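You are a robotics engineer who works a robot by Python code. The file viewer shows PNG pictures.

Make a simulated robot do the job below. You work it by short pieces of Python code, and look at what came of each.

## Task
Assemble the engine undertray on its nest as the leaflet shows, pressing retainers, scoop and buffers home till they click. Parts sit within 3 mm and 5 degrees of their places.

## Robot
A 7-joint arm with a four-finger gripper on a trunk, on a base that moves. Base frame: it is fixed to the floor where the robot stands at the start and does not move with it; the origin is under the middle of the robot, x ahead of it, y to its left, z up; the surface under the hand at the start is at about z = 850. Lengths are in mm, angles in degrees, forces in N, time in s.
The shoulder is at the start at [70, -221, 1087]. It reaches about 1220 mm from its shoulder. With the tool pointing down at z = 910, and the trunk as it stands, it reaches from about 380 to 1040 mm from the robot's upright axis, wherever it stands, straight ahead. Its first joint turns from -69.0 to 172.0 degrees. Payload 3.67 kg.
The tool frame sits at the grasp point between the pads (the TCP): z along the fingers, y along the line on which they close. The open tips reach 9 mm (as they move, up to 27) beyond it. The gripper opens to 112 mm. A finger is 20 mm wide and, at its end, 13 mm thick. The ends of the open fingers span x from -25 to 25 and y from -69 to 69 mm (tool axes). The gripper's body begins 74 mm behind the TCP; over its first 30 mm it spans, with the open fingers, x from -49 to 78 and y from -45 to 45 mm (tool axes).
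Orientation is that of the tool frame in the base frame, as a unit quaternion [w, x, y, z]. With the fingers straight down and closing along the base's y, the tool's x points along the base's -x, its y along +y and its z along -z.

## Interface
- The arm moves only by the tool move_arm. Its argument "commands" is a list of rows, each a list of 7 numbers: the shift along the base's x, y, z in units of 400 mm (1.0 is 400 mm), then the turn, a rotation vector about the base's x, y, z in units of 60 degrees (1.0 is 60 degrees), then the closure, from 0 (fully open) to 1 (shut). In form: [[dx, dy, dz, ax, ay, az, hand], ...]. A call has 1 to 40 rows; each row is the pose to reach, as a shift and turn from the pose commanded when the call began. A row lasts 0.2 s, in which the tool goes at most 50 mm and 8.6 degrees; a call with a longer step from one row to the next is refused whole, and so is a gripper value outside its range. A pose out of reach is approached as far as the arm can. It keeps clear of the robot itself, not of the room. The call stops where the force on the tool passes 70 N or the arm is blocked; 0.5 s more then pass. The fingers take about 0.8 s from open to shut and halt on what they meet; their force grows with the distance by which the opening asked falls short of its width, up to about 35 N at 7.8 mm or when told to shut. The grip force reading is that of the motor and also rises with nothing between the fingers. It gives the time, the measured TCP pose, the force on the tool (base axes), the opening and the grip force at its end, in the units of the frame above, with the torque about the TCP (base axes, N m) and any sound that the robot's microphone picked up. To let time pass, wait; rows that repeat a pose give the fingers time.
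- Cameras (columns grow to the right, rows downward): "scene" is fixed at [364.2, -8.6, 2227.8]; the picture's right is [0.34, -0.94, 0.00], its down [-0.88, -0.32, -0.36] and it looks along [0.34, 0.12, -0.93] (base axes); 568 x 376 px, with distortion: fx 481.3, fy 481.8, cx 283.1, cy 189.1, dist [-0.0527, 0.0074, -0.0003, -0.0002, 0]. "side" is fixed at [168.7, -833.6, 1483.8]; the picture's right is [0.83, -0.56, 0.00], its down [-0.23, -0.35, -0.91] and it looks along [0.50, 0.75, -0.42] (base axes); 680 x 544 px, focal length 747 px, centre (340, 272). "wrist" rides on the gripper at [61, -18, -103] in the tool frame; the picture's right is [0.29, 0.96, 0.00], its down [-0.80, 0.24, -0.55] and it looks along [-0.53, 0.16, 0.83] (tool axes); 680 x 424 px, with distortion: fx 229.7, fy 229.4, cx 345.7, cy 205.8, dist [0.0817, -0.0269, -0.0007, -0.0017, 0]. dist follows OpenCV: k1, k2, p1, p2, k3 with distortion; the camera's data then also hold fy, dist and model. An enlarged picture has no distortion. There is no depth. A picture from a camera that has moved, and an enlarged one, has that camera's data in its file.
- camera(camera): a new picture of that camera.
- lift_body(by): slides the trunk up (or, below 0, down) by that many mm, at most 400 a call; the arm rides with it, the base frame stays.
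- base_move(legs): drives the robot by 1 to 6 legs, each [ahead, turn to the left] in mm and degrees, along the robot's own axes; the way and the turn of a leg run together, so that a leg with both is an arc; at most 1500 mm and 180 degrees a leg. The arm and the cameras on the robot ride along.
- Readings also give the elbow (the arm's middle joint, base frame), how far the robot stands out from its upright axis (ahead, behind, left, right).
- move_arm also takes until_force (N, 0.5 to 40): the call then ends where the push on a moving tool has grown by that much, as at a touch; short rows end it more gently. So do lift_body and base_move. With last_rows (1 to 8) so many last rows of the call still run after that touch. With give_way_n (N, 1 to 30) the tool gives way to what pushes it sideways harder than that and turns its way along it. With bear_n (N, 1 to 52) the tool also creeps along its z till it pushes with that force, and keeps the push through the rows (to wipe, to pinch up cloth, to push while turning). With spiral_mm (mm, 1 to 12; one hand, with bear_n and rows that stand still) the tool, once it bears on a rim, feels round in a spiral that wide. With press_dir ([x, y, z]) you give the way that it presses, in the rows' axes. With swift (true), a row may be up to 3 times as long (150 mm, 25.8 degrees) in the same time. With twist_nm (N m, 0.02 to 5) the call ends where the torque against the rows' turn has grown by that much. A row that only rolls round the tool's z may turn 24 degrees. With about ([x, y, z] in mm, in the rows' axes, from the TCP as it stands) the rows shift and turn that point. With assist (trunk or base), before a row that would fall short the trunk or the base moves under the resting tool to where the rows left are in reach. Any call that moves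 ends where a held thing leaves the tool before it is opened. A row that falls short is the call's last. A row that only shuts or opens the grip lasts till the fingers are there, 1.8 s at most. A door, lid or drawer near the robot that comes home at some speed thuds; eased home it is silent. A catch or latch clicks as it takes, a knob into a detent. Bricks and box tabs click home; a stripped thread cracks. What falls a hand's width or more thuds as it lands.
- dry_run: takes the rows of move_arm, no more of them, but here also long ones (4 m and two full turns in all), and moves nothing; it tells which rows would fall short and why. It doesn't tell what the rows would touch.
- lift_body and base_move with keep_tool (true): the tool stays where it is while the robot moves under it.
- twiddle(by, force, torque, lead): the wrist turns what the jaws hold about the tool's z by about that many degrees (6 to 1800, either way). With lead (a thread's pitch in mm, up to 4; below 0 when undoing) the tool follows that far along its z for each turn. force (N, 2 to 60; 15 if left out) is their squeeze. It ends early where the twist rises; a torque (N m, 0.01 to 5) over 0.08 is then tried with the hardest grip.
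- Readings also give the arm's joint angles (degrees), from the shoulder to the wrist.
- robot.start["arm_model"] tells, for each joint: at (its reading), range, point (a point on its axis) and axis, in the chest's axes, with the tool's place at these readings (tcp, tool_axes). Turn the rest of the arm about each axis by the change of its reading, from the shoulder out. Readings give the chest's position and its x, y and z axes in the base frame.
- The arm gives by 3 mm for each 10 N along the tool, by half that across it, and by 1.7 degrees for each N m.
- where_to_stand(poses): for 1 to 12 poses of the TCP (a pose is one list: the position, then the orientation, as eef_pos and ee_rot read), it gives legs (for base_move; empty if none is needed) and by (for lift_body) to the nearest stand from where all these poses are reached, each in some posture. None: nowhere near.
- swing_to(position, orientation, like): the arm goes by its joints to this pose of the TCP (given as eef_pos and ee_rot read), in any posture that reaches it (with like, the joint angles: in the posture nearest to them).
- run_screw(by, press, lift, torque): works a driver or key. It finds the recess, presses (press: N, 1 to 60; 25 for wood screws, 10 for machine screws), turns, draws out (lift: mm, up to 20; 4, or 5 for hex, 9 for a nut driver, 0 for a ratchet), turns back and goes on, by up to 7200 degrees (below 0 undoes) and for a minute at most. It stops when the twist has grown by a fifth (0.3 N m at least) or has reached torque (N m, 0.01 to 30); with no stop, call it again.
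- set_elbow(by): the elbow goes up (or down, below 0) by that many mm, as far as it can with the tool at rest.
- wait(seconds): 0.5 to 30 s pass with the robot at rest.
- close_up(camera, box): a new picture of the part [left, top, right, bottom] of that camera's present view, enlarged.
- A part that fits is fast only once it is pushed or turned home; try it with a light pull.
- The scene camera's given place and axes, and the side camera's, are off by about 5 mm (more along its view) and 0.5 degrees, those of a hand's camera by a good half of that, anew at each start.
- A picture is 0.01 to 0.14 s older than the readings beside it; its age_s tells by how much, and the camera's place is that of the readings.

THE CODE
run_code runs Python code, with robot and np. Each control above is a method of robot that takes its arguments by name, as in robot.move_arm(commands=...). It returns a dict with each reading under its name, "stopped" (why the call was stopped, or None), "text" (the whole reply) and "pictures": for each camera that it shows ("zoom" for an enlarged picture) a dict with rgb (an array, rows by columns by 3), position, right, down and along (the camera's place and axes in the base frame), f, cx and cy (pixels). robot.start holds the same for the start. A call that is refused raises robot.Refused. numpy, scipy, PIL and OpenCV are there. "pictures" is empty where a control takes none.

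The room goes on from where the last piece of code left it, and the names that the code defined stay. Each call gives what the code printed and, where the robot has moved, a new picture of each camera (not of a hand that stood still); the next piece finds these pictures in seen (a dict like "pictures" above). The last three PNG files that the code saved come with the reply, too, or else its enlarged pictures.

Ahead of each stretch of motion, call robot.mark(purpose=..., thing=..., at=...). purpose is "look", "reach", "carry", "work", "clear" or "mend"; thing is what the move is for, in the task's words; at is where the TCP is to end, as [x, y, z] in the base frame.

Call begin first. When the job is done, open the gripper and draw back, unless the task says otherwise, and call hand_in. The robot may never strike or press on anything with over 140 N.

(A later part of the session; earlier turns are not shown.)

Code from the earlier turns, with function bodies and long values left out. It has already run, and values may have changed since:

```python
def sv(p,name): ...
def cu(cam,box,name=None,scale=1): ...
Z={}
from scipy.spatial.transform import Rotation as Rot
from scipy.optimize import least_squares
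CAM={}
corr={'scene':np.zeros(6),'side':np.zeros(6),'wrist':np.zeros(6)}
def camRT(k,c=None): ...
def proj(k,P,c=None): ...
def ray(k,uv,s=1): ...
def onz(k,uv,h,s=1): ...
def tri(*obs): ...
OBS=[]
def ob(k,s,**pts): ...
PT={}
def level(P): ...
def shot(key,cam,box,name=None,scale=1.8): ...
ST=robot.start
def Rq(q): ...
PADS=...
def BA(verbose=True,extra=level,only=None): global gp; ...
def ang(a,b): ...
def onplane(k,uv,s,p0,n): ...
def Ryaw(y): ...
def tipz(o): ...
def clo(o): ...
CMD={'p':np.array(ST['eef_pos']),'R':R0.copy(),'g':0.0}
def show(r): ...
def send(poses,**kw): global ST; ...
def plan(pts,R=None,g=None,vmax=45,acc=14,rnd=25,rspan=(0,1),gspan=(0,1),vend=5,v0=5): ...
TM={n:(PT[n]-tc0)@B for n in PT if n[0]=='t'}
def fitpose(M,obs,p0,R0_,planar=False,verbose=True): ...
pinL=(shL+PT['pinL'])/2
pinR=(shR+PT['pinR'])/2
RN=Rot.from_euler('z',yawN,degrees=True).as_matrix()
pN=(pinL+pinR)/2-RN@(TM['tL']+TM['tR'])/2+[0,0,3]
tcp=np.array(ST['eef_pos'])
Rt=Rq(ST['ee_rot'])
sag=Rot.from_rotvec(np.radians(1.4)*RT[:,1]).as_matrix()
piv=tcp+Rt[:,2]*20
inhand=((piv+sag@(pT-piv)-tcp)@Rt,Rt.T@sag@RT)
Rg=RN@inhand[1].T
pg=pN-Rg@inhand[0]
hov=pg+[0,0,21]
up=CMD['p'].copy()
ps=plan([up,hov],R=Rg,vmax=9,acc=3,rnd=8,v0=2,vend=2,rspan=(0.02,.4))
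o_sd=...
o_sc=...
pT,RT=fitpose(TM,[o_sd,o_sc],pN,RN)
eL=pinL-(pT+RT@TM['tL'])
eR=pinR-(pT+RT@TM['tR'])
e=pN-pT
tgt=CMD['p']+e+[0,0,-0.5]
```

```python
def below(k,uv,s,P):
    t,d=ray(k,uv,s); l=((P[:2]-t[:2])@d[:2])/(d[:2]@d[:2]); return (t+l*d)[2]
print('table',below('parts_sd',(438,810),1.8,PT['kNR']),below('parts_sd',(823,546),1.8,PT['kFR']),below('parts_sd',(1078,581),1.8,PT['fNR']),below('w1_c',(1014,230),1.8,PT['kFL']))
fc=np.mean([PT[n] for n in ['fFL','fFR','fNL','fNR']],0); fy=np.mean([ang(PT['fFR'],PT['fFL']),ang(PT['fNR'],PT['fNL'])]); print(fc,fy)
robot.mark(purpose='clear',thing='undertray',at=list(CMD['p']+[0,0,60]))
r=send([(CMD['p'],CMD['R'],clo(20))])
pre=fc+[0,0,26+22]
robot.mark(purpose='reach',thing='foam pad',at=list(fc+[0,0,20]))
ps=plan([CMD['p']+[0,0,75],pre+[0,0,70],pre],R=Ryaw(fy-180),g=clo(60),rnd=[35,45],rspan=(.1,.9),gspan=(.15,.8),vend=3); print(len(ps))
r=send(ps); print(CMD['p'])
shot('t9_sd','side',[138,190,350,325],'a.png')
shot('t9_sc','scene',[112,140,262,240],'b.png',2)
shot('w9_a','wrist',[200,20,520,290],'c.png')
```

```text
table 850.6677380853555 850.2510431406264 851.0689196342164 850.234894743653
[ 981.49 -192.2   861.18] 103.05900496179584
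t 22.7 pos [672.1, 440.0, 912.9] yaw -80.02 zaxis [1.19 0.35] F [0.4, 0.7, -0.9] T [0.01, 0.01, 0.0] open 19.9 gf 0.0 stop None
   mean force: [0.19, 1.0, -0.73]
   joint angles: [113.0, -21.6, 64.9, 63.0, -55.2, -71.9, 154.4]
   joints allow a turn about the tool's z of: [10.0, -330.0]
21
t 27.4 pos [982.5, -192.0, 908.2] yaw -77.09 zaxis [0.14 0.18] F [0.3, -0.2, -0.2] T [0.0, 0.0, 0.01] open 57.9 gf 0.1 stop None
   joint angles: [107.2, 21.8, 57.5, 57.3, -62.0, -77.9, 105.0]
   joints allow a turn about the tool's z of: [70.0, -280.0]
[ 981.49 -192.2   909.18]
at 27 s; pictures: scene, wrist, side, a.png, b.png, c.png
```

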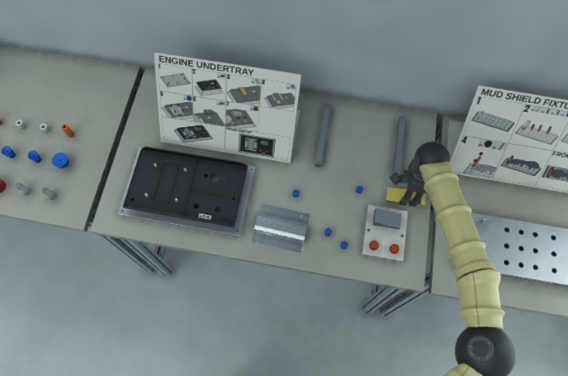

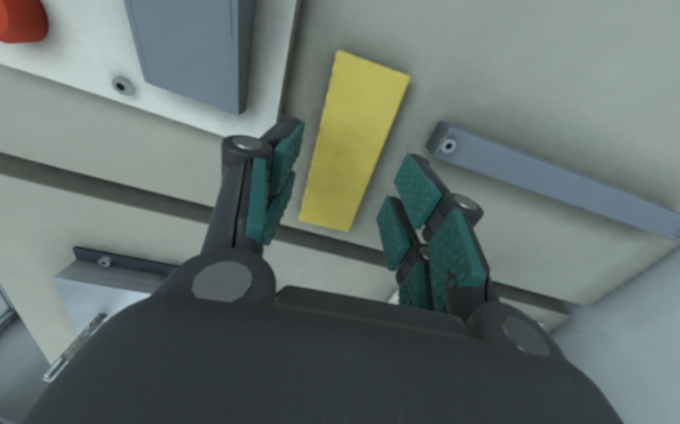

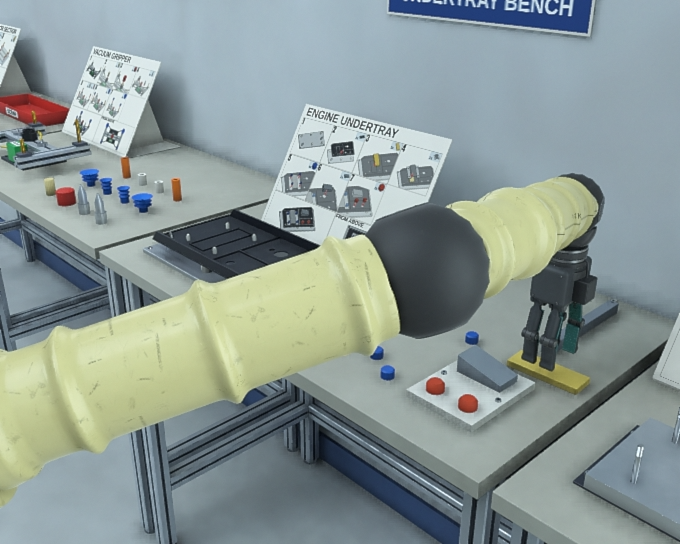

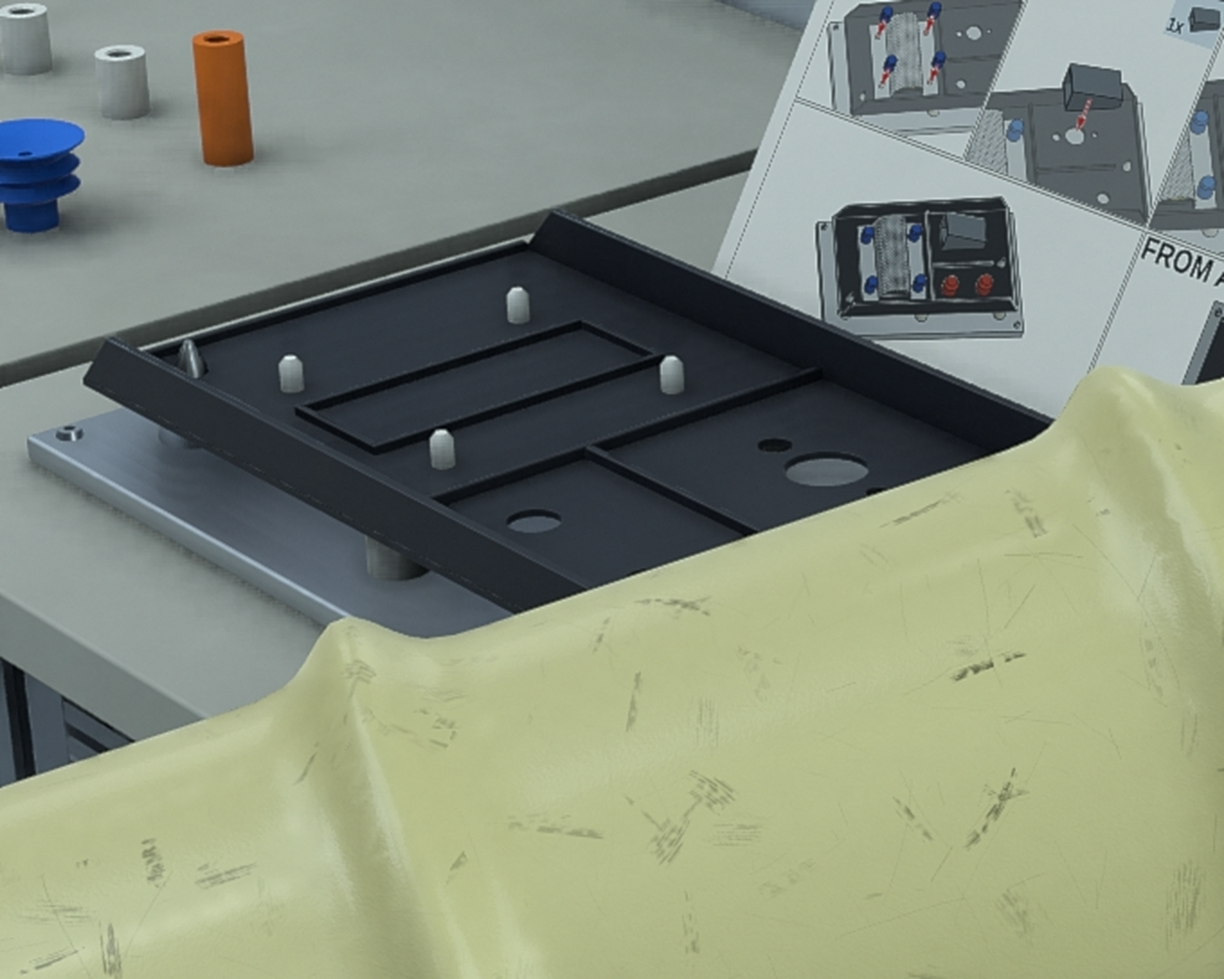

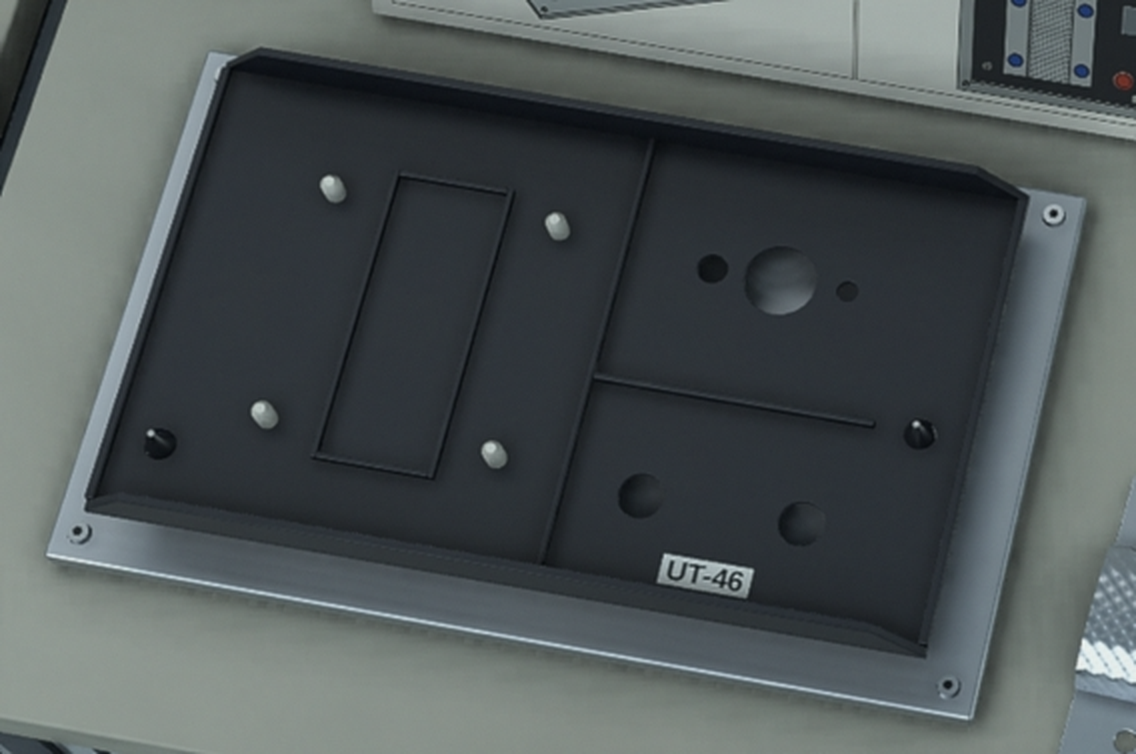

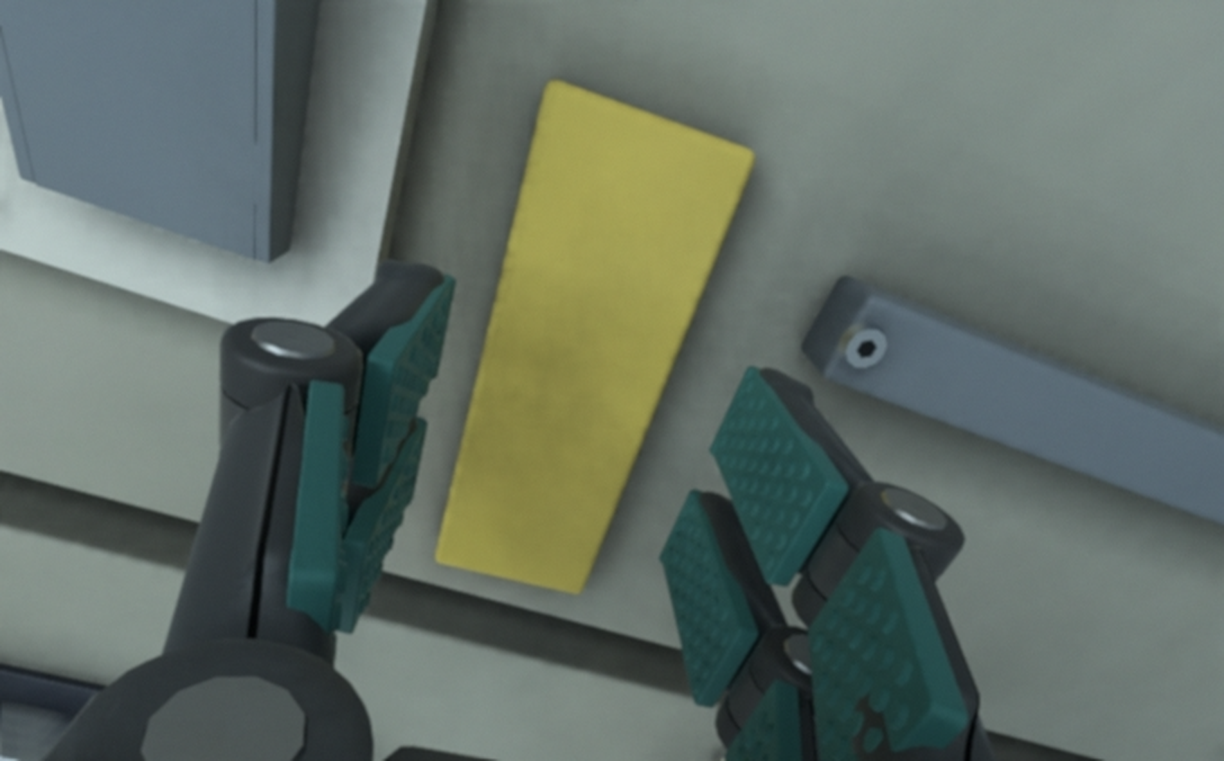

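```python
tcp=np.array(ST['eef_pos']);Rt=Rq(ST['ee_rot'])
o_sd=('t9_sd',1.8,dict(ta=(775,445),tb=(827,469),tb1=(534,521),tsFL=(517,289),tsFR=(672,358),tsNR=(441,432),tsNL=(290,357),twNL=(111,337),twFL=(555,209),tcNL=(82,383)))
o_sc=('t9_sc',2,dict(tR=(920,434),tL=(160,443),ta=(712,268),tb=(780,281),tc=(847,291),tb1=(640,496),tb2=(801,524),tsFR=(554,219),tsFL=(328,182),tsNL=(259,409),tsNR=(490,449),tpFL=(398,172),tpFR=(515,189),tpNL=(313,457),tpNR=(435,477),twFL=(261,48),twFR=(978,168)))
pT,RT=fitpose(TM,[o_sd,o_sc],pN,RN)
for k,s,d in (o_sd,o_sc): ob(k,s,**{'n'+n[1:]:uv for n,uv in d.items()})
FC=np.array([onz('w9_a',uv,860.6,1.8) for uv in [(548,76),(757,151),(581,595),(434,562)]])
print((FC-tcp)@Rt, (FC.mean(0)-tcp)@Rt, FC.mean(0), ang(FC[3],FC[0]),ang(FC[2],FC[1]))
print([proj('w9_a',PT[n])*1.8 for n in ['scFR','scNR']])
print('tips',[(onplane('w9_a',uv,1.8,tcp+Rt[:,0]*x,Rt[:,0])-tcp)@Rt for uv,x in [((456,279),25),((427,420),-5),((749,367),25),((710,449),5),((692,491),-5),((659,557),-25)]],tipz(58))
```

```text
fit res 2.3 0.88 d [ 0.09 -0.36 -0.23] rot(uvw) [-0.03 -0.07 -0.14]
[[ 60.03 -23.62  47.68]
 [ 60.08  20.    47.81]
 [-60.74  20.42  47.51]
 [-60.86 -23.55  47.37]] [-0.37 -1.69 47.59] [ 981.05 -192.59  860.6 ] 102.9463513055328 103.11205411755493
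[array([274.87, 263.61]), array([ 32.97, 179.76])]
tips [array([ 25.  , -30.97,  23.54]), array([ -5.  , -31.15,  23.5 ]), array([25.  , 28.77, 23.69]), array([ 5.  , 29.19, 25.12]), array([-5.  , 28.73, 22.99]), array([-25.  ,  28.59,  23.85])] 24.646260868954386
at 27 s; pictures: none, as the robot has not moved
```

```python
for k in ['w0_nest','w0_sh']: Z[k]['tcp']=Z['w0_fl']['tcp']; Z[k]['q']=Z['w0_fl']['q']
seenp={}
for k in Z:
    if CAM[k]=='wrist':
        camRT(k); Rk=Rq(Z[k]['q']); seenp[k.split('_')[0]]=((Z[k]['position']-Z[k]['tcp'])@Rk,Rot.from_matrix(Rk.T@Z[k]['R']))
Mt=np.mean([v[0] for v in seenp.values()],0); MR=Rot.concatenate([v[1] for v in seenp.values()]).mean()
for k,v in seenp.items(): print(k,v[0],np.degrees((MR.inv()*v[1]).as_rotvec()))
MR=MR.as_matrix()
```

```text
w0 [  61.59  -17.39 -103.86] [ 0.12 -0.06 -0.02]
w1 [  61.83  -18.75 -102.92] [ 0.07 -0.01  0.01]
w2 [  60.04  -18.44 -103.88] [-0.02 -0.02 -0.12]
w3 [  60.81  -18.71 -103.97] [ 0.06 -0.05  0.04]
w4 [  61.91  -18.89 -103.89] [ 0.06 -0.   -0.1 ]
w5 [  61.05  -20.9  -103.38] [-0.1  -0.07  0.08]
w6 [  61.52  -18.54 -104.9 ] [-0.19  0.07  0.07]
w7 [  61.05  -19.77 -104.59] [-0.03  0.16  0.01]
w9 [  62.04  -18.95 -105.81] [ 0.03 -0.02  0.04]
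at 27 s; pictures: none, as the robot has not moved
```

```python
PADS=[p for p in PADS if p[0].startswith('w0') or p[0]=='g0_sd']
PADS+=[('w1_b',1,'o',-1,(537,128)),('w1_b',1,'o',1,(818,213)),('w1_b',1,'i',1,(754,378)),('w1_b',-1,'i',1,(722,457)),('w1_b',-1,'o',1,(670,588)),
('w9_a',1,'o',-1,(456,279)),('w9_a',-1,'i',-1,(427,420)),('w9_a',1,'o',1,(749,367)),('w9_a',1,'i',1,(710,449)),('w9_a',-1,'i',1,(692,491)),('w9_a',-1,'o',1,(659,557))]
ob('w9_a',1.8,scFR=(272,262),scNR=(21,177),fNL=(548,76),fFL=(757,151),fFR=(581,595),fNR=(434,562)); Z['w9_a']['sig']=1.2
for k in ['w1_a','w1_b','w1_c','w2_b']: Z[k]['sig']=1.0
OBS[:]=[o for o in OBS if not (o[0]=='w9_a' and o[1][0]=='f')]
corr['fs']=0.0
def camRT(k,c=None):
    z=Z[k]; C=(corr if c is None else c); c=C[CAM[k]]
    if CAM[k]=='wrist': c=c+C.get(k.split('_')[0],0)
    if 'R' not in z:
        R=np.stack([z['right'],z['down'],z['along']],1); u,_,vt=np.linalg.svd(R); z['R']=u@vt
    R=z['R']
    return R@Rot.from_rotvec(np.radians(c[3:])).as_matrix(), z['position']+R@c[:3]
def mount(c=None):
    c=(corr if c is None else c)['wrist']; return MR@Rot.from_rotvec(np.radians(c[3:])).as_matrix(), Mt+MR@c[:3]
def projT(k,P,c=None):
    R,t=mount(c); q=(np.asarray(P,float)-t)@R; z=Z[k]
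    return np.stack([z['f']*q[...,0]/q[...,2]+z['cx'],z['f']*q[...,1]/q[...,2]+z['cy']],-1)
def toolpose(k):
    R,t=camRT(k); Rm,tm=mount(); Rt=R@Rm.T; return t-Rt@tm,Rt
OPEN={'w0':111.9,'w1':30.1,'w9':57.9}
def BA(only=(),extra=level):
    cnt={}
    for k,n,_ in OBS: cnt[n]=cnt.get(n,0)+1
    names=sorted(n for n in cnt if cnt[n]>=2)
    P0=np.array([tri(*[(k,uv,1) for k,m,uv in OBS if m==n]) for n in names]); idx={n:i for i,n in enumerate(names)}
    by={}
    for k,n,uv in OBS:
        if n in idx: by.setdefault(k,[]).append((idx[n],uv))
    by={k:([i for i,_ in l],np.array([u for _,u in l])) for k,l in by.items()}
    sts=sorted({k.split('_')[0] for k in by if CAM[k]=='wrist'})
    cams=['scene','side','wrist']+sts; nc=6*len(cams); ops=list(OPEN); ng=2+2*len(ops)
    sig={'scene':np.array([4,4,7,.4,.4,.4]),'side':np.array([4,4,7,.4,.4,.4]),'wrist':np.array([2,2,3,.25,.25,.25])}
    for s_ in sts: sig[s_]=np.array([.6,.6,.6,.08,.08,.08])
    def padres(c,g):
        r=[]
        for k,sx,w,sy,uv in PADS:
            j=ops.index('w0' if k=='g0_sd' else k.split('_')[0]); P=np.array([sx*(g[0] if w=='o' else g[1]),sy*g[2+2*j],g[3+2*j]])
            if k=='g0_sd': r.append((proj(k,Z[k]['tcp']+Rq(Z[k]['q'])@P,c)-np.array(uv)/1.8)/5)
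            else: r.append(projT(k,P,c)-np.array(uv)/1.8)
        return np.array(r)
    g0=np.array([25,5]+[x for o in ops for x in (OPEN[o]/2,tipz(OPEN[o])-.3)]); gs=np.array([.4,.4]+[x for o in ops for x in (.8,.5 if o=='w0' else 1)])
    def f(x):
        c={m:x[6*i:6*i+6] for i,m in enumerate(cams)};g=x[nc:nc+ng];P=x[nc+ng:].reshape(-1,3);r=[]
        for k,(ii,uu) in by.items(): r.append(((proj(k,P[ii],c)-uu)/Z[k].get('sig',0.6)).ravel())
        for m in cams: r.append(c[m]/sig[m])
        r.append(padres(c,g).ravel()/1.0); r.append((g-g0)/gs)
        if extra: r.append(extra({n:P[i] for n,i in idx.items()}))
        return np.concatenate(r)
    x0=np.concatenate([corr.get(m,np.zeros(6)) for m in cams]+[g0,P0.ravel()])
    s=least_squares(f,x0,loss='soft_l1',f_scale=2,max_nfev=25)
    for i,m in enumerate(cams): corr[m]=s.x[6*i:6*i+6]
    g=s.x[nc:nc+ng]; sd=np.sqrt(np.diag(np.linalg.inv(s.jac.T@s.jac))); P=s.x[nc+ng:].reshape(-1,3)
    for n in names: PT[n]=P[idx[n]]
    for i,m in enumerate(cams): print(m,corr[m],sd[6*i:6*i+6] if i<3 else '')
    print('g',g,np.abs(padres(corr,g)).max())
    for n in names:
        if any(n.startswith(o) for o in only):
            print(n,PT[n],[round(float(np.linalg.norm(proj(k,PT[n])-uv)),1) for k,m,uv in OBS if m==n])
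BA(only=['n','ts','r','k','sc','b'])
tcp,Rt=toolpose('w9_a'); print(tcp)
FC=np.array([onz('w9_a',uv,PT['kFL'][2]-1.3,1.8) for uv in [(548,76),(757,151),(581,595),(434,562)]])
print((FC-tcp)@Rt, (FC.mean(0)-tcp)@Rt, FC.mean(0))
```

```text
scene [ 4.01 -3.72  0.91  0.26  0.16 -0.27] [2.95 3.16 2.12 0.12 0.12 0.08]
side [-2.06  1.65  0.35 -0.07 -0.02 -0.25] [1.56 1.51 1.68 0.07 0.08 0.06]
wrist [ 0.43 -0.89  1.67 -0.22  0.15  0.19] [0.24 0.36 0.86 0.11 0.09 0.06]
w0 [ 0.13  0.27  0.04 -0.03  0.07 -0.07] 
w1 [ 0.21  0.11 -0.38 -0.01 -0.05  0.08] 
w2 [-0.23 -0.03 -0.11  0.   -0.01 -0.  ] 
w9 [-0.09  0.13  0.29 -0.01  0.01 -0.  ] 
g [25.    5.15 56.39  8.55 15.15 26.17 29.58 24.83] 1.9759523994932806
b1 [ 797.11 -141.47  877.51] [0.7, 0.5, 1.7]
b2 [ 807.24 -200.51  877.65] [0.4, 0.2, 0.8]
kFL [914.95 -91.7  860.92] [0.3, 0.2]
kFR [ 935.21 -209.45  861.15] [0.5, 0.3]
kL [ 837.94 -114.82  864.69] [0.4, 0.3, 0.3]
kNL [ 762.29 -118.2   861.7 ] [0.0, 0.0]
kNR [ 782.98 -236.01  861.96] [0.2, 0.3, 0.5]
kR [ 854.84 -213.22  864.9 ] [0.3, 0.4, 0.6]
na [824.45 399.47 884.84] [0.0, 0.0]
nb [829.12 371.33 884.76] [0.4, 0.5]
nb1 [725.11 387.14 884.71] [0.2, 0.2]
nsFL [801.53 556.26 897.26] [0.2, 0.3]
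nsFR [818.18 463.87 897.17] [0.2, 0.2]
nsNL [703.29 538.97 897.47] [0.3, 0.4]
nsNR [719.45 446.53 897.38] [0.3, 0.4]
nwFL [842.39 604.32 906.26] [0.8, 0.9]
r1 [875.01 126.54 864.62] [0.4, 0.6]
r2 [791.86  -3.76 864.6 ] [0.5, 0.7, 0.2]
r3 [771.02 -60.51 864.61] [0.7, 0.7, 0.4]
r4 [953.56 -51.96 864.48] [0.4, 1.0, 0.1, 0.5, 0.1]
scFL [ 900.9  -114.53  891.  ] [1.0, 0.7, 0.8]
scFR [ 914.49 -192.45  873.12] [0.3, 0.1, 0.6, 1.2]
scNL [ 857.63 -121.76  891.05] [1.8, 0.8, 0.5]
scNR [ 870.79 -199.91  873.44] [1.6, 0.5, 0.7, 1.0]
tsFL [1140.76  119.77  884.31] [0.4, 0.9, 1.5]
tsFR [1156.92   27.26  884.07] [0.3, 0.9, 1.5]
tsNL [1042.84  102.57  884.62] [0.1, 0.1]
tsNR [1059.25    9.73  884.61] [0.8, 0.6, 1.4]
[ 982.32 -191.58  909.69]
[[ 59.46 -22.14  50.17]
 [ 59.42  21.46  50.3 ]
 [-61.51  21.69  49.97]
 [-61.6  -22.32  49.83]] [-1.06 -0.33 50.07] [ 982.36 -192.52  859.62]
at 27 s; pictures: none, as the robot has not moved
```

```python
tgt=CMD['p']+[0.3,-0.5,-29.4]
robot.mark(purpose='reach',thing='foam pad',at=list(tgt))
ps=plan([tgt],g=clo(54),vmax=12,acc=5,vend=2)
ps+=[(tgt,CMD['R'],clo(45)),(tgt,CMD['R'],clo(38))]
r=send(ps); print(CMD['p'])
shot('w10_a','wrist',[200,10,520,290],'c.png')
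shot('f10_sd','side',[495,315,608,405],'a.png')
print(toolpose('w10_a')[0])
```

```text
t 30.3 pos [982.5, -192.0, 879.2] yaw -76.93 zaxis [0.14 0.18] F [-0.3, 0.3, -0.8] T [-0.01, 0.0, 0.05] open 44.0 gf 20.3 stop None
   mean force: [-0.19, 0.08, 0.13]
   joint angles: [105.4, 21.9, 57.4, 57.6, -62.8, -76.2, 105.3]
   joints allow a turn about the tool's z of: [70.0, -280.0]
[ 981.79 -192.7   879.78]
[ 980.56 -193.07  879.04]
at 30 s; pictures: scene, wrist, side, c.png, a.png
```

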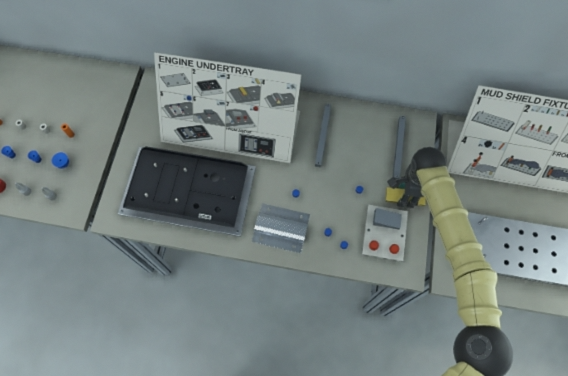

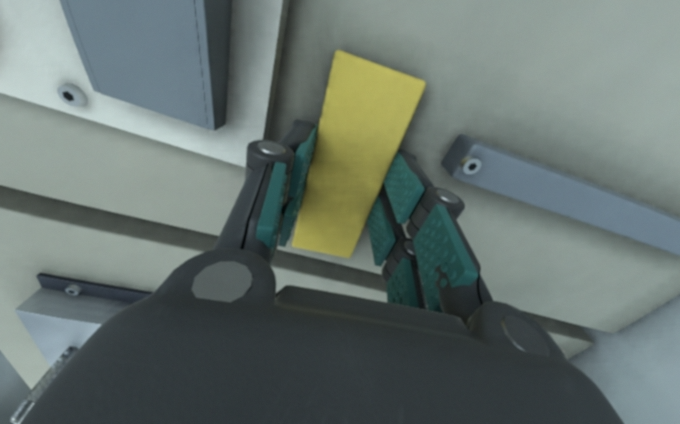

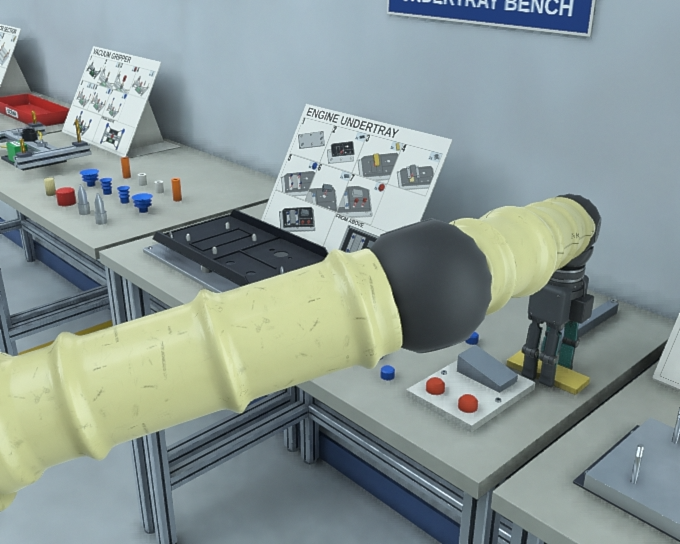

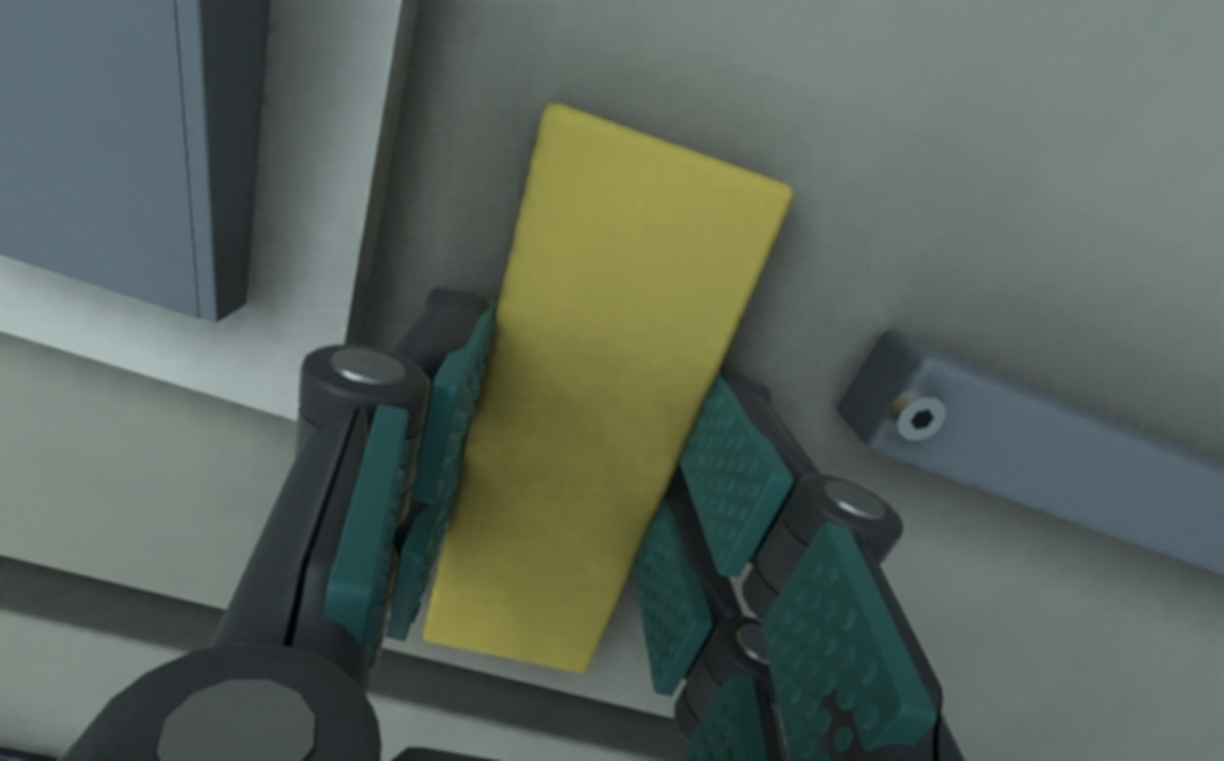

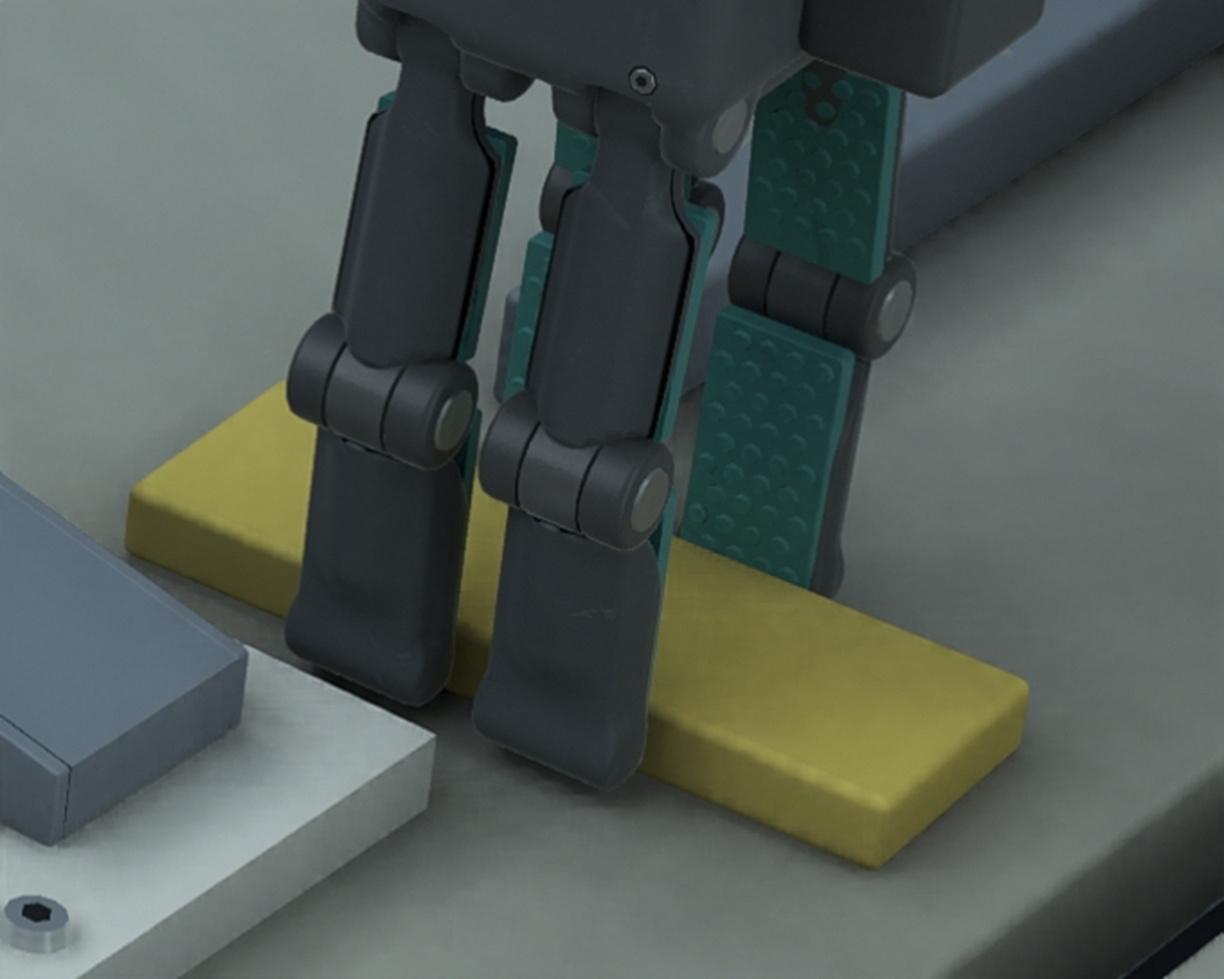

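```python
def fitT(M,k,d,p0,R0_=np.eye(3),s=1.8,planar=False):
    def f(x):
        x=x.copy()
        if planar: x[3:5]=0
        R=Rot.from_rotvec(x[3:]).as_matrix()@R0_
        return np.concatenate([projT(k,p0+x[:3]+R@np.array(M[n],float))-np.array(uv)/s for n,uv in d.items()])
    r=least_squares(f,np.zeros(6),x_scale=[1,1,1,.01,.01,.01])
    if planar: r.x[3:5]=0
    print('in tool: res',np.abs(r.fun).max().round(1),'p',p0+r.x[:3],'rot',np.degrees(r.x[3:]))
    return p0+r.x[:3],Rot.from_rotvec(r.x[3:]).as_matrix()@R0_
FM={0:(60,-22,0),1:(60,22,0),2:(-60,22,0),3:(-60,-22,0)}
pf,Rf=fitT(FM,'w10_a',dict(enumerate([(543,98),(797,187),(585,673),(422,640)])),np.array([0,0,20.]),planar=True)
# tray model and seated pose after the refit
zf=PT['tR'][2]; tc0=np.mean([PT[n] for n in ['twFL','twFR','twNL','twNR']],0); tc0[2]=zf; PT['tL']=onz('tray_sc',(140,472),zf,2)
th_t=np.mean([ang(PT['twNR'],PT['twNL']),ang(PT['twFR'],PT['twFL'])])-90
Bt=Rot.from_euler('z',th_t,degrees=True).as_matrix()
TM={n:(PT[n]-tc0)@Bt for n in PT if n[0]=='t'}
for n in TM: print(n,TM[n],end='; ')
pT,RT=fitpose(TM,[o_sd,o_sc],pN,RN,planar=True); YT=np.degrees(np.arctan2(RT[1,0],RT[0,0])); print(pT,YT)
pk=np.mean([TM[n] for n in ['tsFL','tsFR','tsNL','tsNR','tpFL','tpFR','tpNL','tpNR']],0); pk[2]=0
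Rg=Ryaw(YT)@Rf.T; pg=pT+RT@pk+[0,0,10.3]-Rg@pf; hov=pg+[0,0,16]; print(pg)
robot.mark(purpose='carry',thing='foam pad',at=list(pg))
ps=plan([CMD['p']+[0,0,95],[835,170,990],hov+[0,0,50],hov],R=Rg,rnd=[45,150,35],rspan=(.12,.88),vmax=42,acc=10,vend=3); print(len(ps))
r=send(ps); print(CMD['p'])
shot('w11_a','wrist',[170,0,550,290],'c.png')
shot('f11_sd','side',[170,195,283,285],'a.png')
print(toolpose('w11_a')[0])
```

```text
in tool: res 0.6 p [-0.28 -0.29 18.83] rot [ 0.    0.   -0.22]
tR [ -10.48 -147.47    0.  ]; ta [ 44.4  -49.8    0.04]; tb [ 44.25 -77.65  -0.03]; tb1 [-55.49 -45.01   0.06]; tb2 [ -55.47 -109.57    0.07]; tc [  44.28 -105.81    0.13]; tcNL [-100.51  169.24   -0.88]; tcNR [-100.01 -169.47   -0.34]; tpFL [62.87 86.48  3.37]; tpFR [61.97 36.62  3.61]; tpNL [-63.16  86.37   3.23]; tpNR [-63.38  37.18   4.04]; tsFL [ 48.71 109.56  12.03]; tsFR [48.78 15.65 11.79]; tsNL [-50.7  109.4   12.34]; tsNR [-50.45  15.11  12.33]; twFL [ 97.43 149.07  21.14]; twFR [  97.9  -149.61   21.37]; twNL [-97.43 149.61  20.76]; twNR [ -97.9  -149.06   21.01]; tL [-68.16 147.82   0.  ]; fit res 2.1 0.89 d [ 1.74  0.9  -1.34] rot(uvw) [ 0.    0.   -0.23]
[771.99 440.27 885.07] 9.930697574188656
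[760.3  501.51 914.21]
24
t 34.8 pos [779.6, 412.3, 984.7] yaw 7.34 zaxis [-0.01  0.11] F [0.6, -0.4, -0.4] T [-0.01, 0.01, -0.05] open 44.0 gf 20.5 stop None
   joint angles: [106.8, -22.0, 74.6, 42.3, -63.5, -87.4, 54.2]
   out of reach, approached as far as the arm can: row 20 (row 20: the arm would meet the robot's body; short by 38.0 mm and 2.0 degrees)
   joints allow a turn about the tool's z of: [30.0, -220.0]
[760.3  501.51 930.21]
[779.84 413.16 986.41]
at 35 s; pictures: scene, wrist, side, c.png, a.png
```

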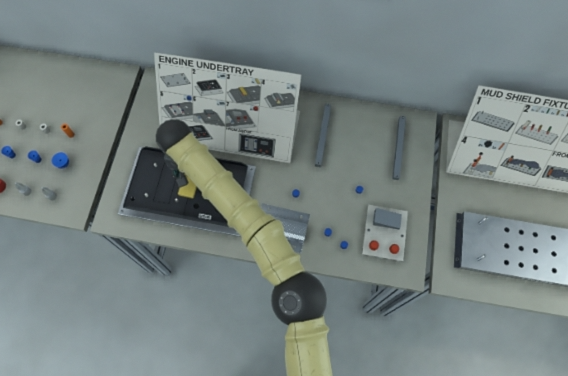

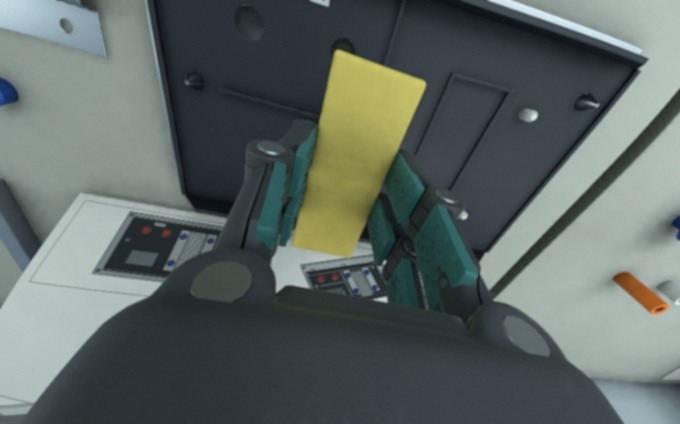

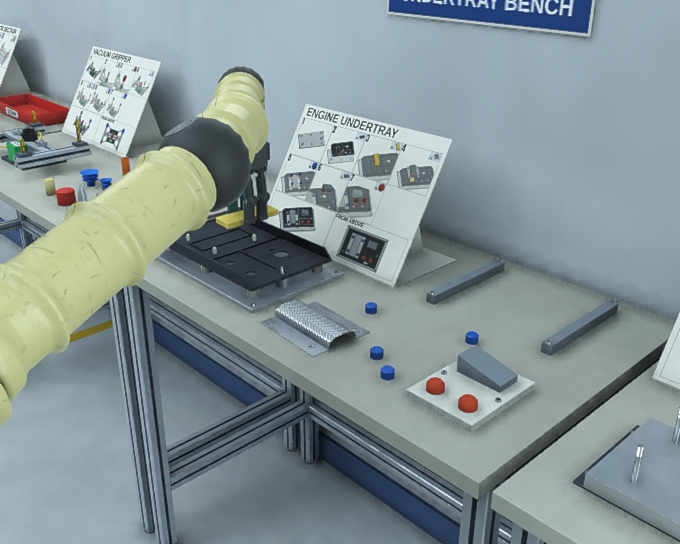

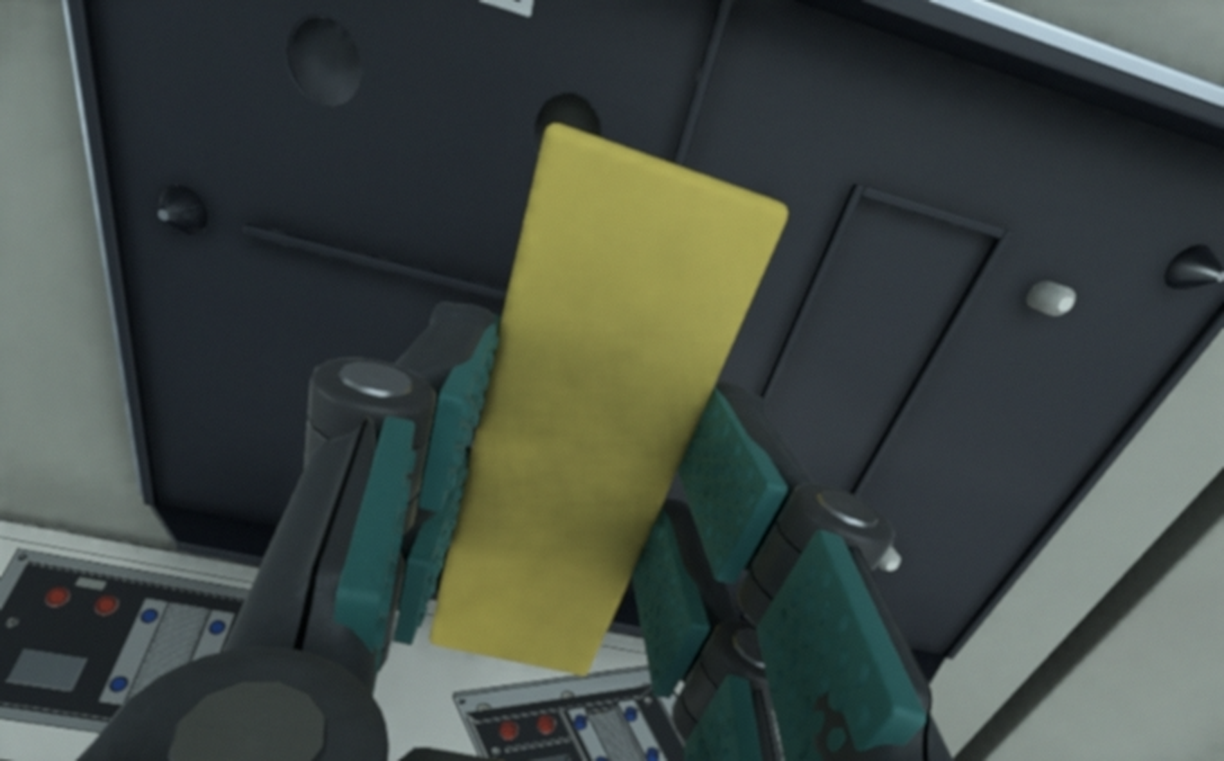

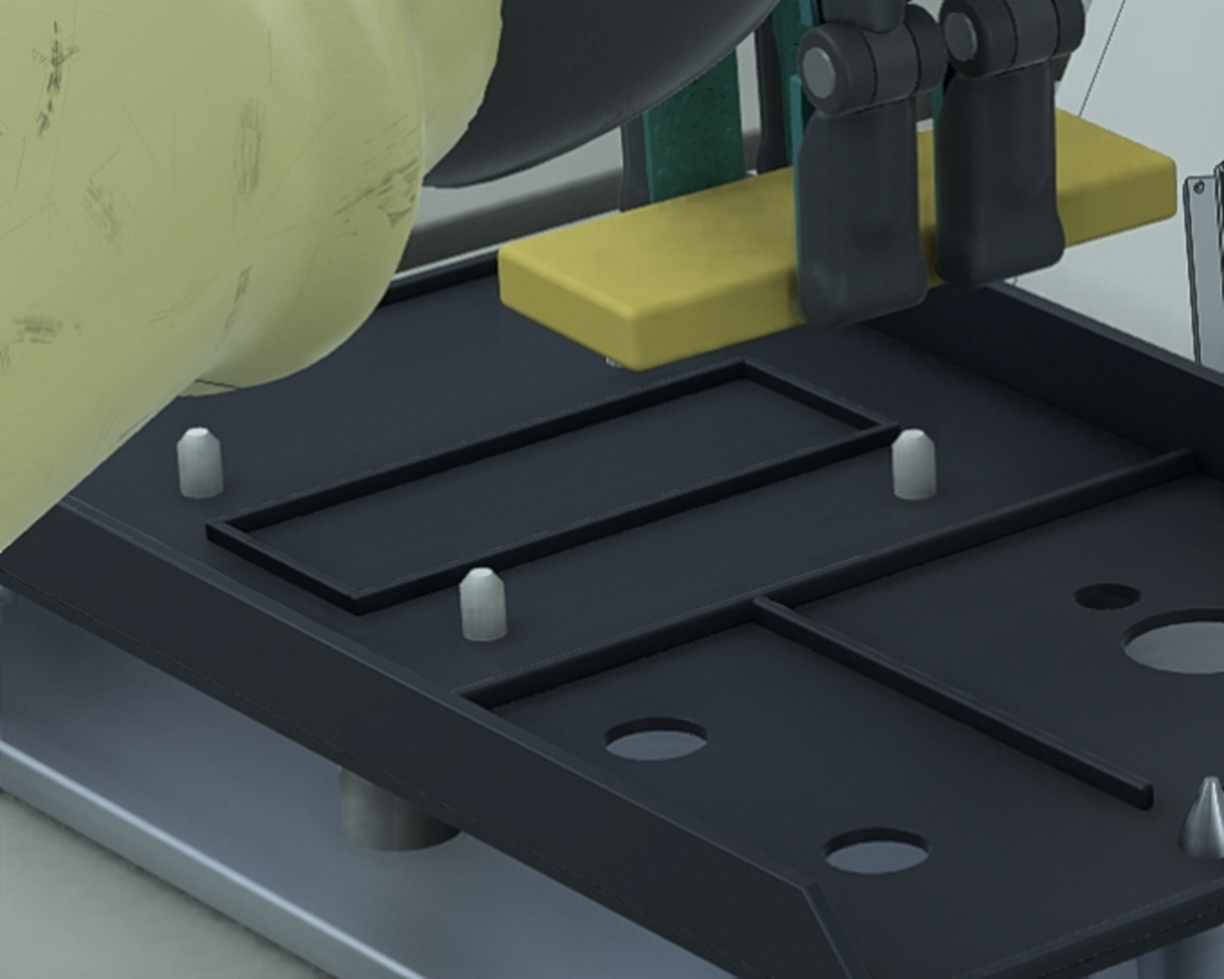

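```python
print(ST['text'])
CMD['p']=(np.array(ST['eef_pos'])+toolpose('w11_a')[0])/2; CMD['R']=Rq(ST['ee_rot'])
def qR(R): x,y,z,w=Rot.from_matrix(R).as_quat(); return [float(w),float(x),float(y),float(z)]
def pose(p,y): return [float(a) for a in p]+qR(Ryaw(y))
T=lambda u,v,w: pT+RT@np.array([u,v,w],float)
poses=[pose(pg,YT),pose(pg+[0,0,70],YT),pose(T(49,125,30),YT-90),pose(T(49,125,90),YT-90),pose(T(-50,125,30),YT-90),pose(T(-50,125,90),YT-90),pose([885,-157,890],-80),pose([807,-200,890],-80),pose([953,-52,880],-80),pose([758,131,880],-83)]
print(robot.where_to_stand(poses=poses))
def dry(poses):
    rows=[list((p-CMD['p'])/400)+list(np.degrees(Rot.from_matrix(R@CMD['R'].T).as_rotvec())/60)+[float(g)] for p,R,g in poses]
    return robot.dry_run(commands=[[float(x) for x in w] for w in rows])['text']
print(dry(plan([hov+[0,0,40],hov],R=Rg)))
print(dry([(T(49,125,90),Ryaw(YT-90),.5)]))
```

```text
clock: 34.8
eef_pos: [779.6, 412.3, 984.7]
ee_rot: [0.0, -0.064, 0.998, 0.001]
ft_force: [0.6, -0.4, -0.4]
wrist_torque: [-0.01, 0.01, -0.05]
opening: 44.0
grasp_force: 20.5
joint angles: [106.8, -22.0, 74.6, 42.3, -63.5, -87.4, 54.2]
elbow: [521.8, 4.3, 1210.7]
out of reach, approached as far as the arm can: row 20 (row 20: the arm would meet the robot's body; short by 38.0 mm and 2.0 degrees)
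joints allow a turn about the tool's z of: [30.0, -220.0]
trunk travel left (down, up): [-535.0, 305.0]
robot x, y, heading: [1.8, 0.2, 0.2]
stands out: [835.0, 280.0, 465.0, 309.0]
chest position: [0.6, 1.2, 1085.5]
chest axes: [[1.0, -0.0001, -0.0003], [0.0001, 1.0, 0.0], [0.0003, 0.0, 1.0]]
{'stopped': None, 'text': 'legs: [[0.0, 45.0], [318.2, 0.0], [0.0, -45.0]]\nby: 0.0', 'legs': [[0.0, 45.0], [318.2, 0.0], [0.0, -45.0]], 'by': 0.0, 'pictures': {}}
would fall short: row 1, 2, 3, 4, 5, 6 (row 1: the arm would meet the robot's body; short by 8.0 mm and 0.0 degrees; no clear posture reaches the last pose from here; it does with the tool turned by [25.0, -17.0, 0.0] degrees about the base axes; with assist the robot looks for a place from which the rows are in reach)
would fall short: row 1 (row 1: the arm would meet the robot's body; short by 158.0 mm and 85.0 degrees; no clear posture reaches the last pose from here; with assist the robot looks for a place from which the rows are in reach)
at 35 s; pictures: scene, wrist, side
```

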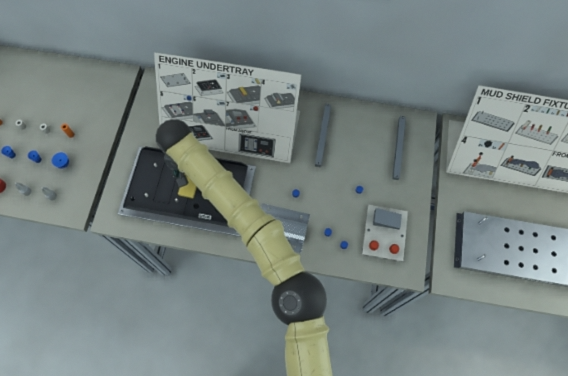

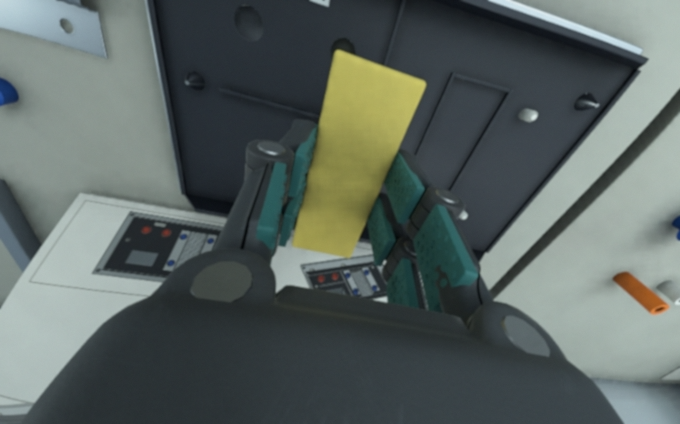

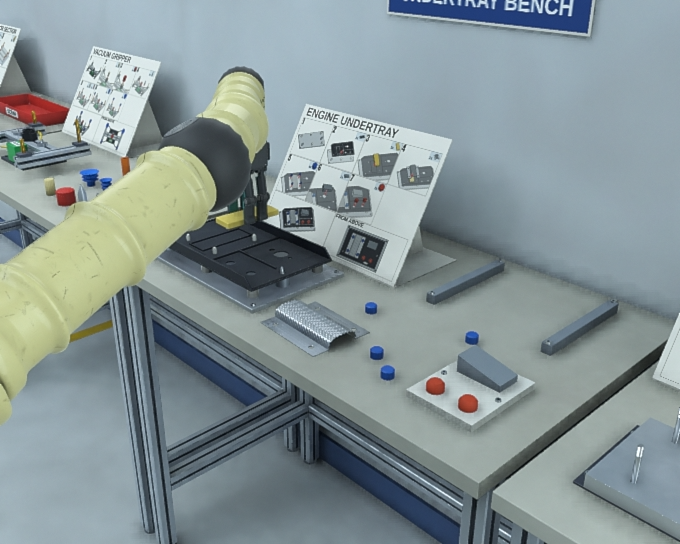

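```python
def asif(poses,ahead,turn):
    t=np.radians(turn); b=np.array([np.sin(t),1-np.cos(t),0])*ahead/t; Rb=Rot.from_euler('z',t).as_matrix()
    return [[float(a) for a in (np.array(p[:3])-b)@Rb]+qR(Rb.T@Rq(p[3:])) for p in poses]
for a,t in [(0,25),(0,30),(80,25),(100,30),(120,30)]:
    pp=asif(poses,a,t); print(a,t,robot.where_to_stand(poses=pp)['text'].replace('\n',' '),np.round(pp[2][:2]),np.round(pp[7][:2]))
print('table edge',onz('nest_sc',(130,735),850,2),onz('sh_sd',(640,975),850,1.8),onz('parts_sd',(0,825),850,1.8))
```

```text
0 25 legs: [[0.0, 45.0], [212.1, 0.0], [0.0, -45.0]] by: 0.0 [966. 181.] [ 647. -522.]
0 30 legs: [[0.0, 26.6], [167.7, 0.0], [0.0, -26.6]] by: 0.0 [978.  96.] [ 599. -577.]
80 25 legs: [[150.0, 0.0]] by: 0.0 [888. 198.] [ 569. -505.]
100 30 legs: [[0.0, 45.0], [106.1, 0.0], [0.0, -45.0]] by: 0.0 [882. 121.] [ 503. -551.]
120 30 legs: [[75.0, 0.0]] by: 0.0 [863. 127.] [ 484. -546.]
table edge [573.22 545.61 850.  ] [674.96 -55.53 850.  ] [ 698.12 -186.38  850.  ]
at 35 s; pictures: scene, wrist, side
```

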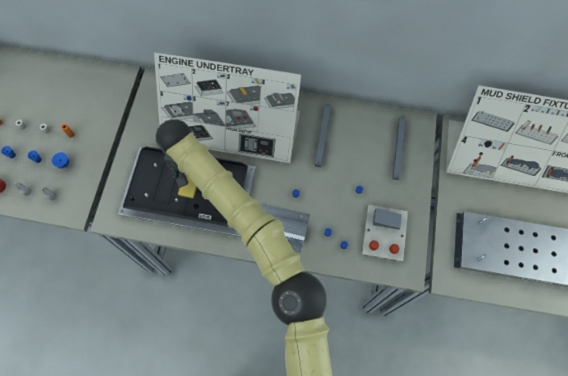

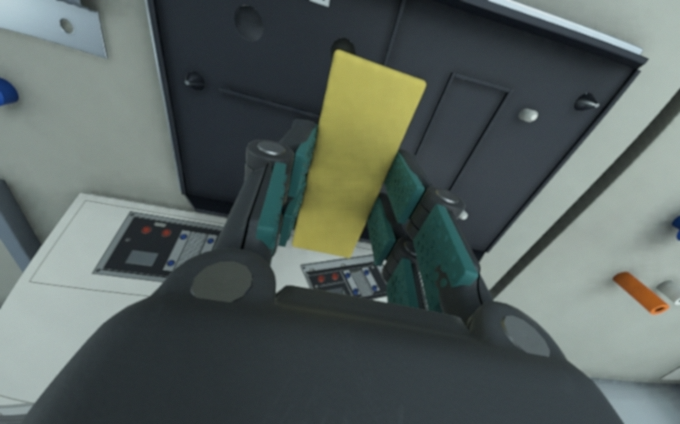

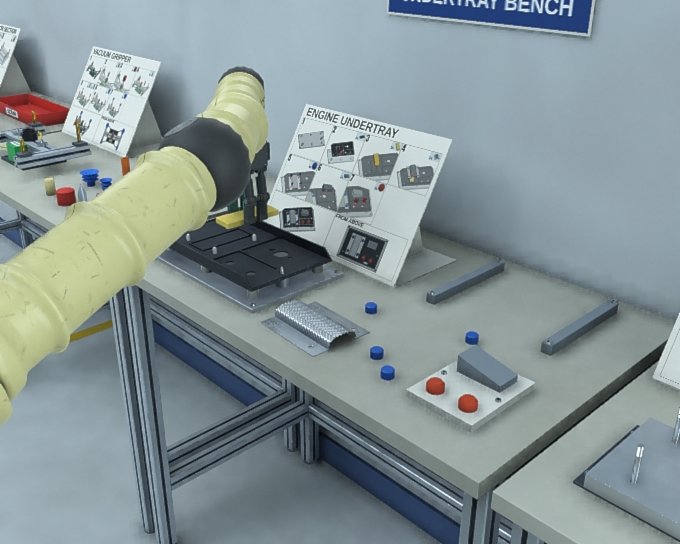

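```python
for a,t in [(120,30),(120,38),(150,36),(180,34),(150,42)]:
    pp=asif(poses,a,t); print(a,t,robot.where_to_stand(poses=pp)['text'].replace('\n',' '),np.round(pp[2][:2]),np.round(pp[7][:2]),[i for i,p in enumerate(pp) if robot.where_to_stand(poses=[p])['legs']])
pp=asif(poses,150,36)
for i in (0,2,4,7,8): print(i,dry([(np.array(pp[i][:3]),Rq(pp[i][3:]),.66)]))
```

```text
120 30 legs: [[75.0, 0.0]] by: 0.0 [863. 127.] [ 484. -546.] [2, 3]
120 38 legs: [[75.0, 0.0]] by: 0.0 [870.  -3.] [ 401. -616.] [2, 3]
150 36 legs: [] by: 0.0 [842.  39.] [ 395. -591.] [2, 3]
180 34 legs: [] by: 0.0 [812.  79.] [ 388. -565.] []
150 42 legs: [] by: 0.0 [839. -57.] [ 329. -636.] []
0 every row is in reach
2 every row is in reach
4 every row is in reach
7 every row is in reach
8 every row is in reach
at 35 s; pictures: scene, wrist, side
```

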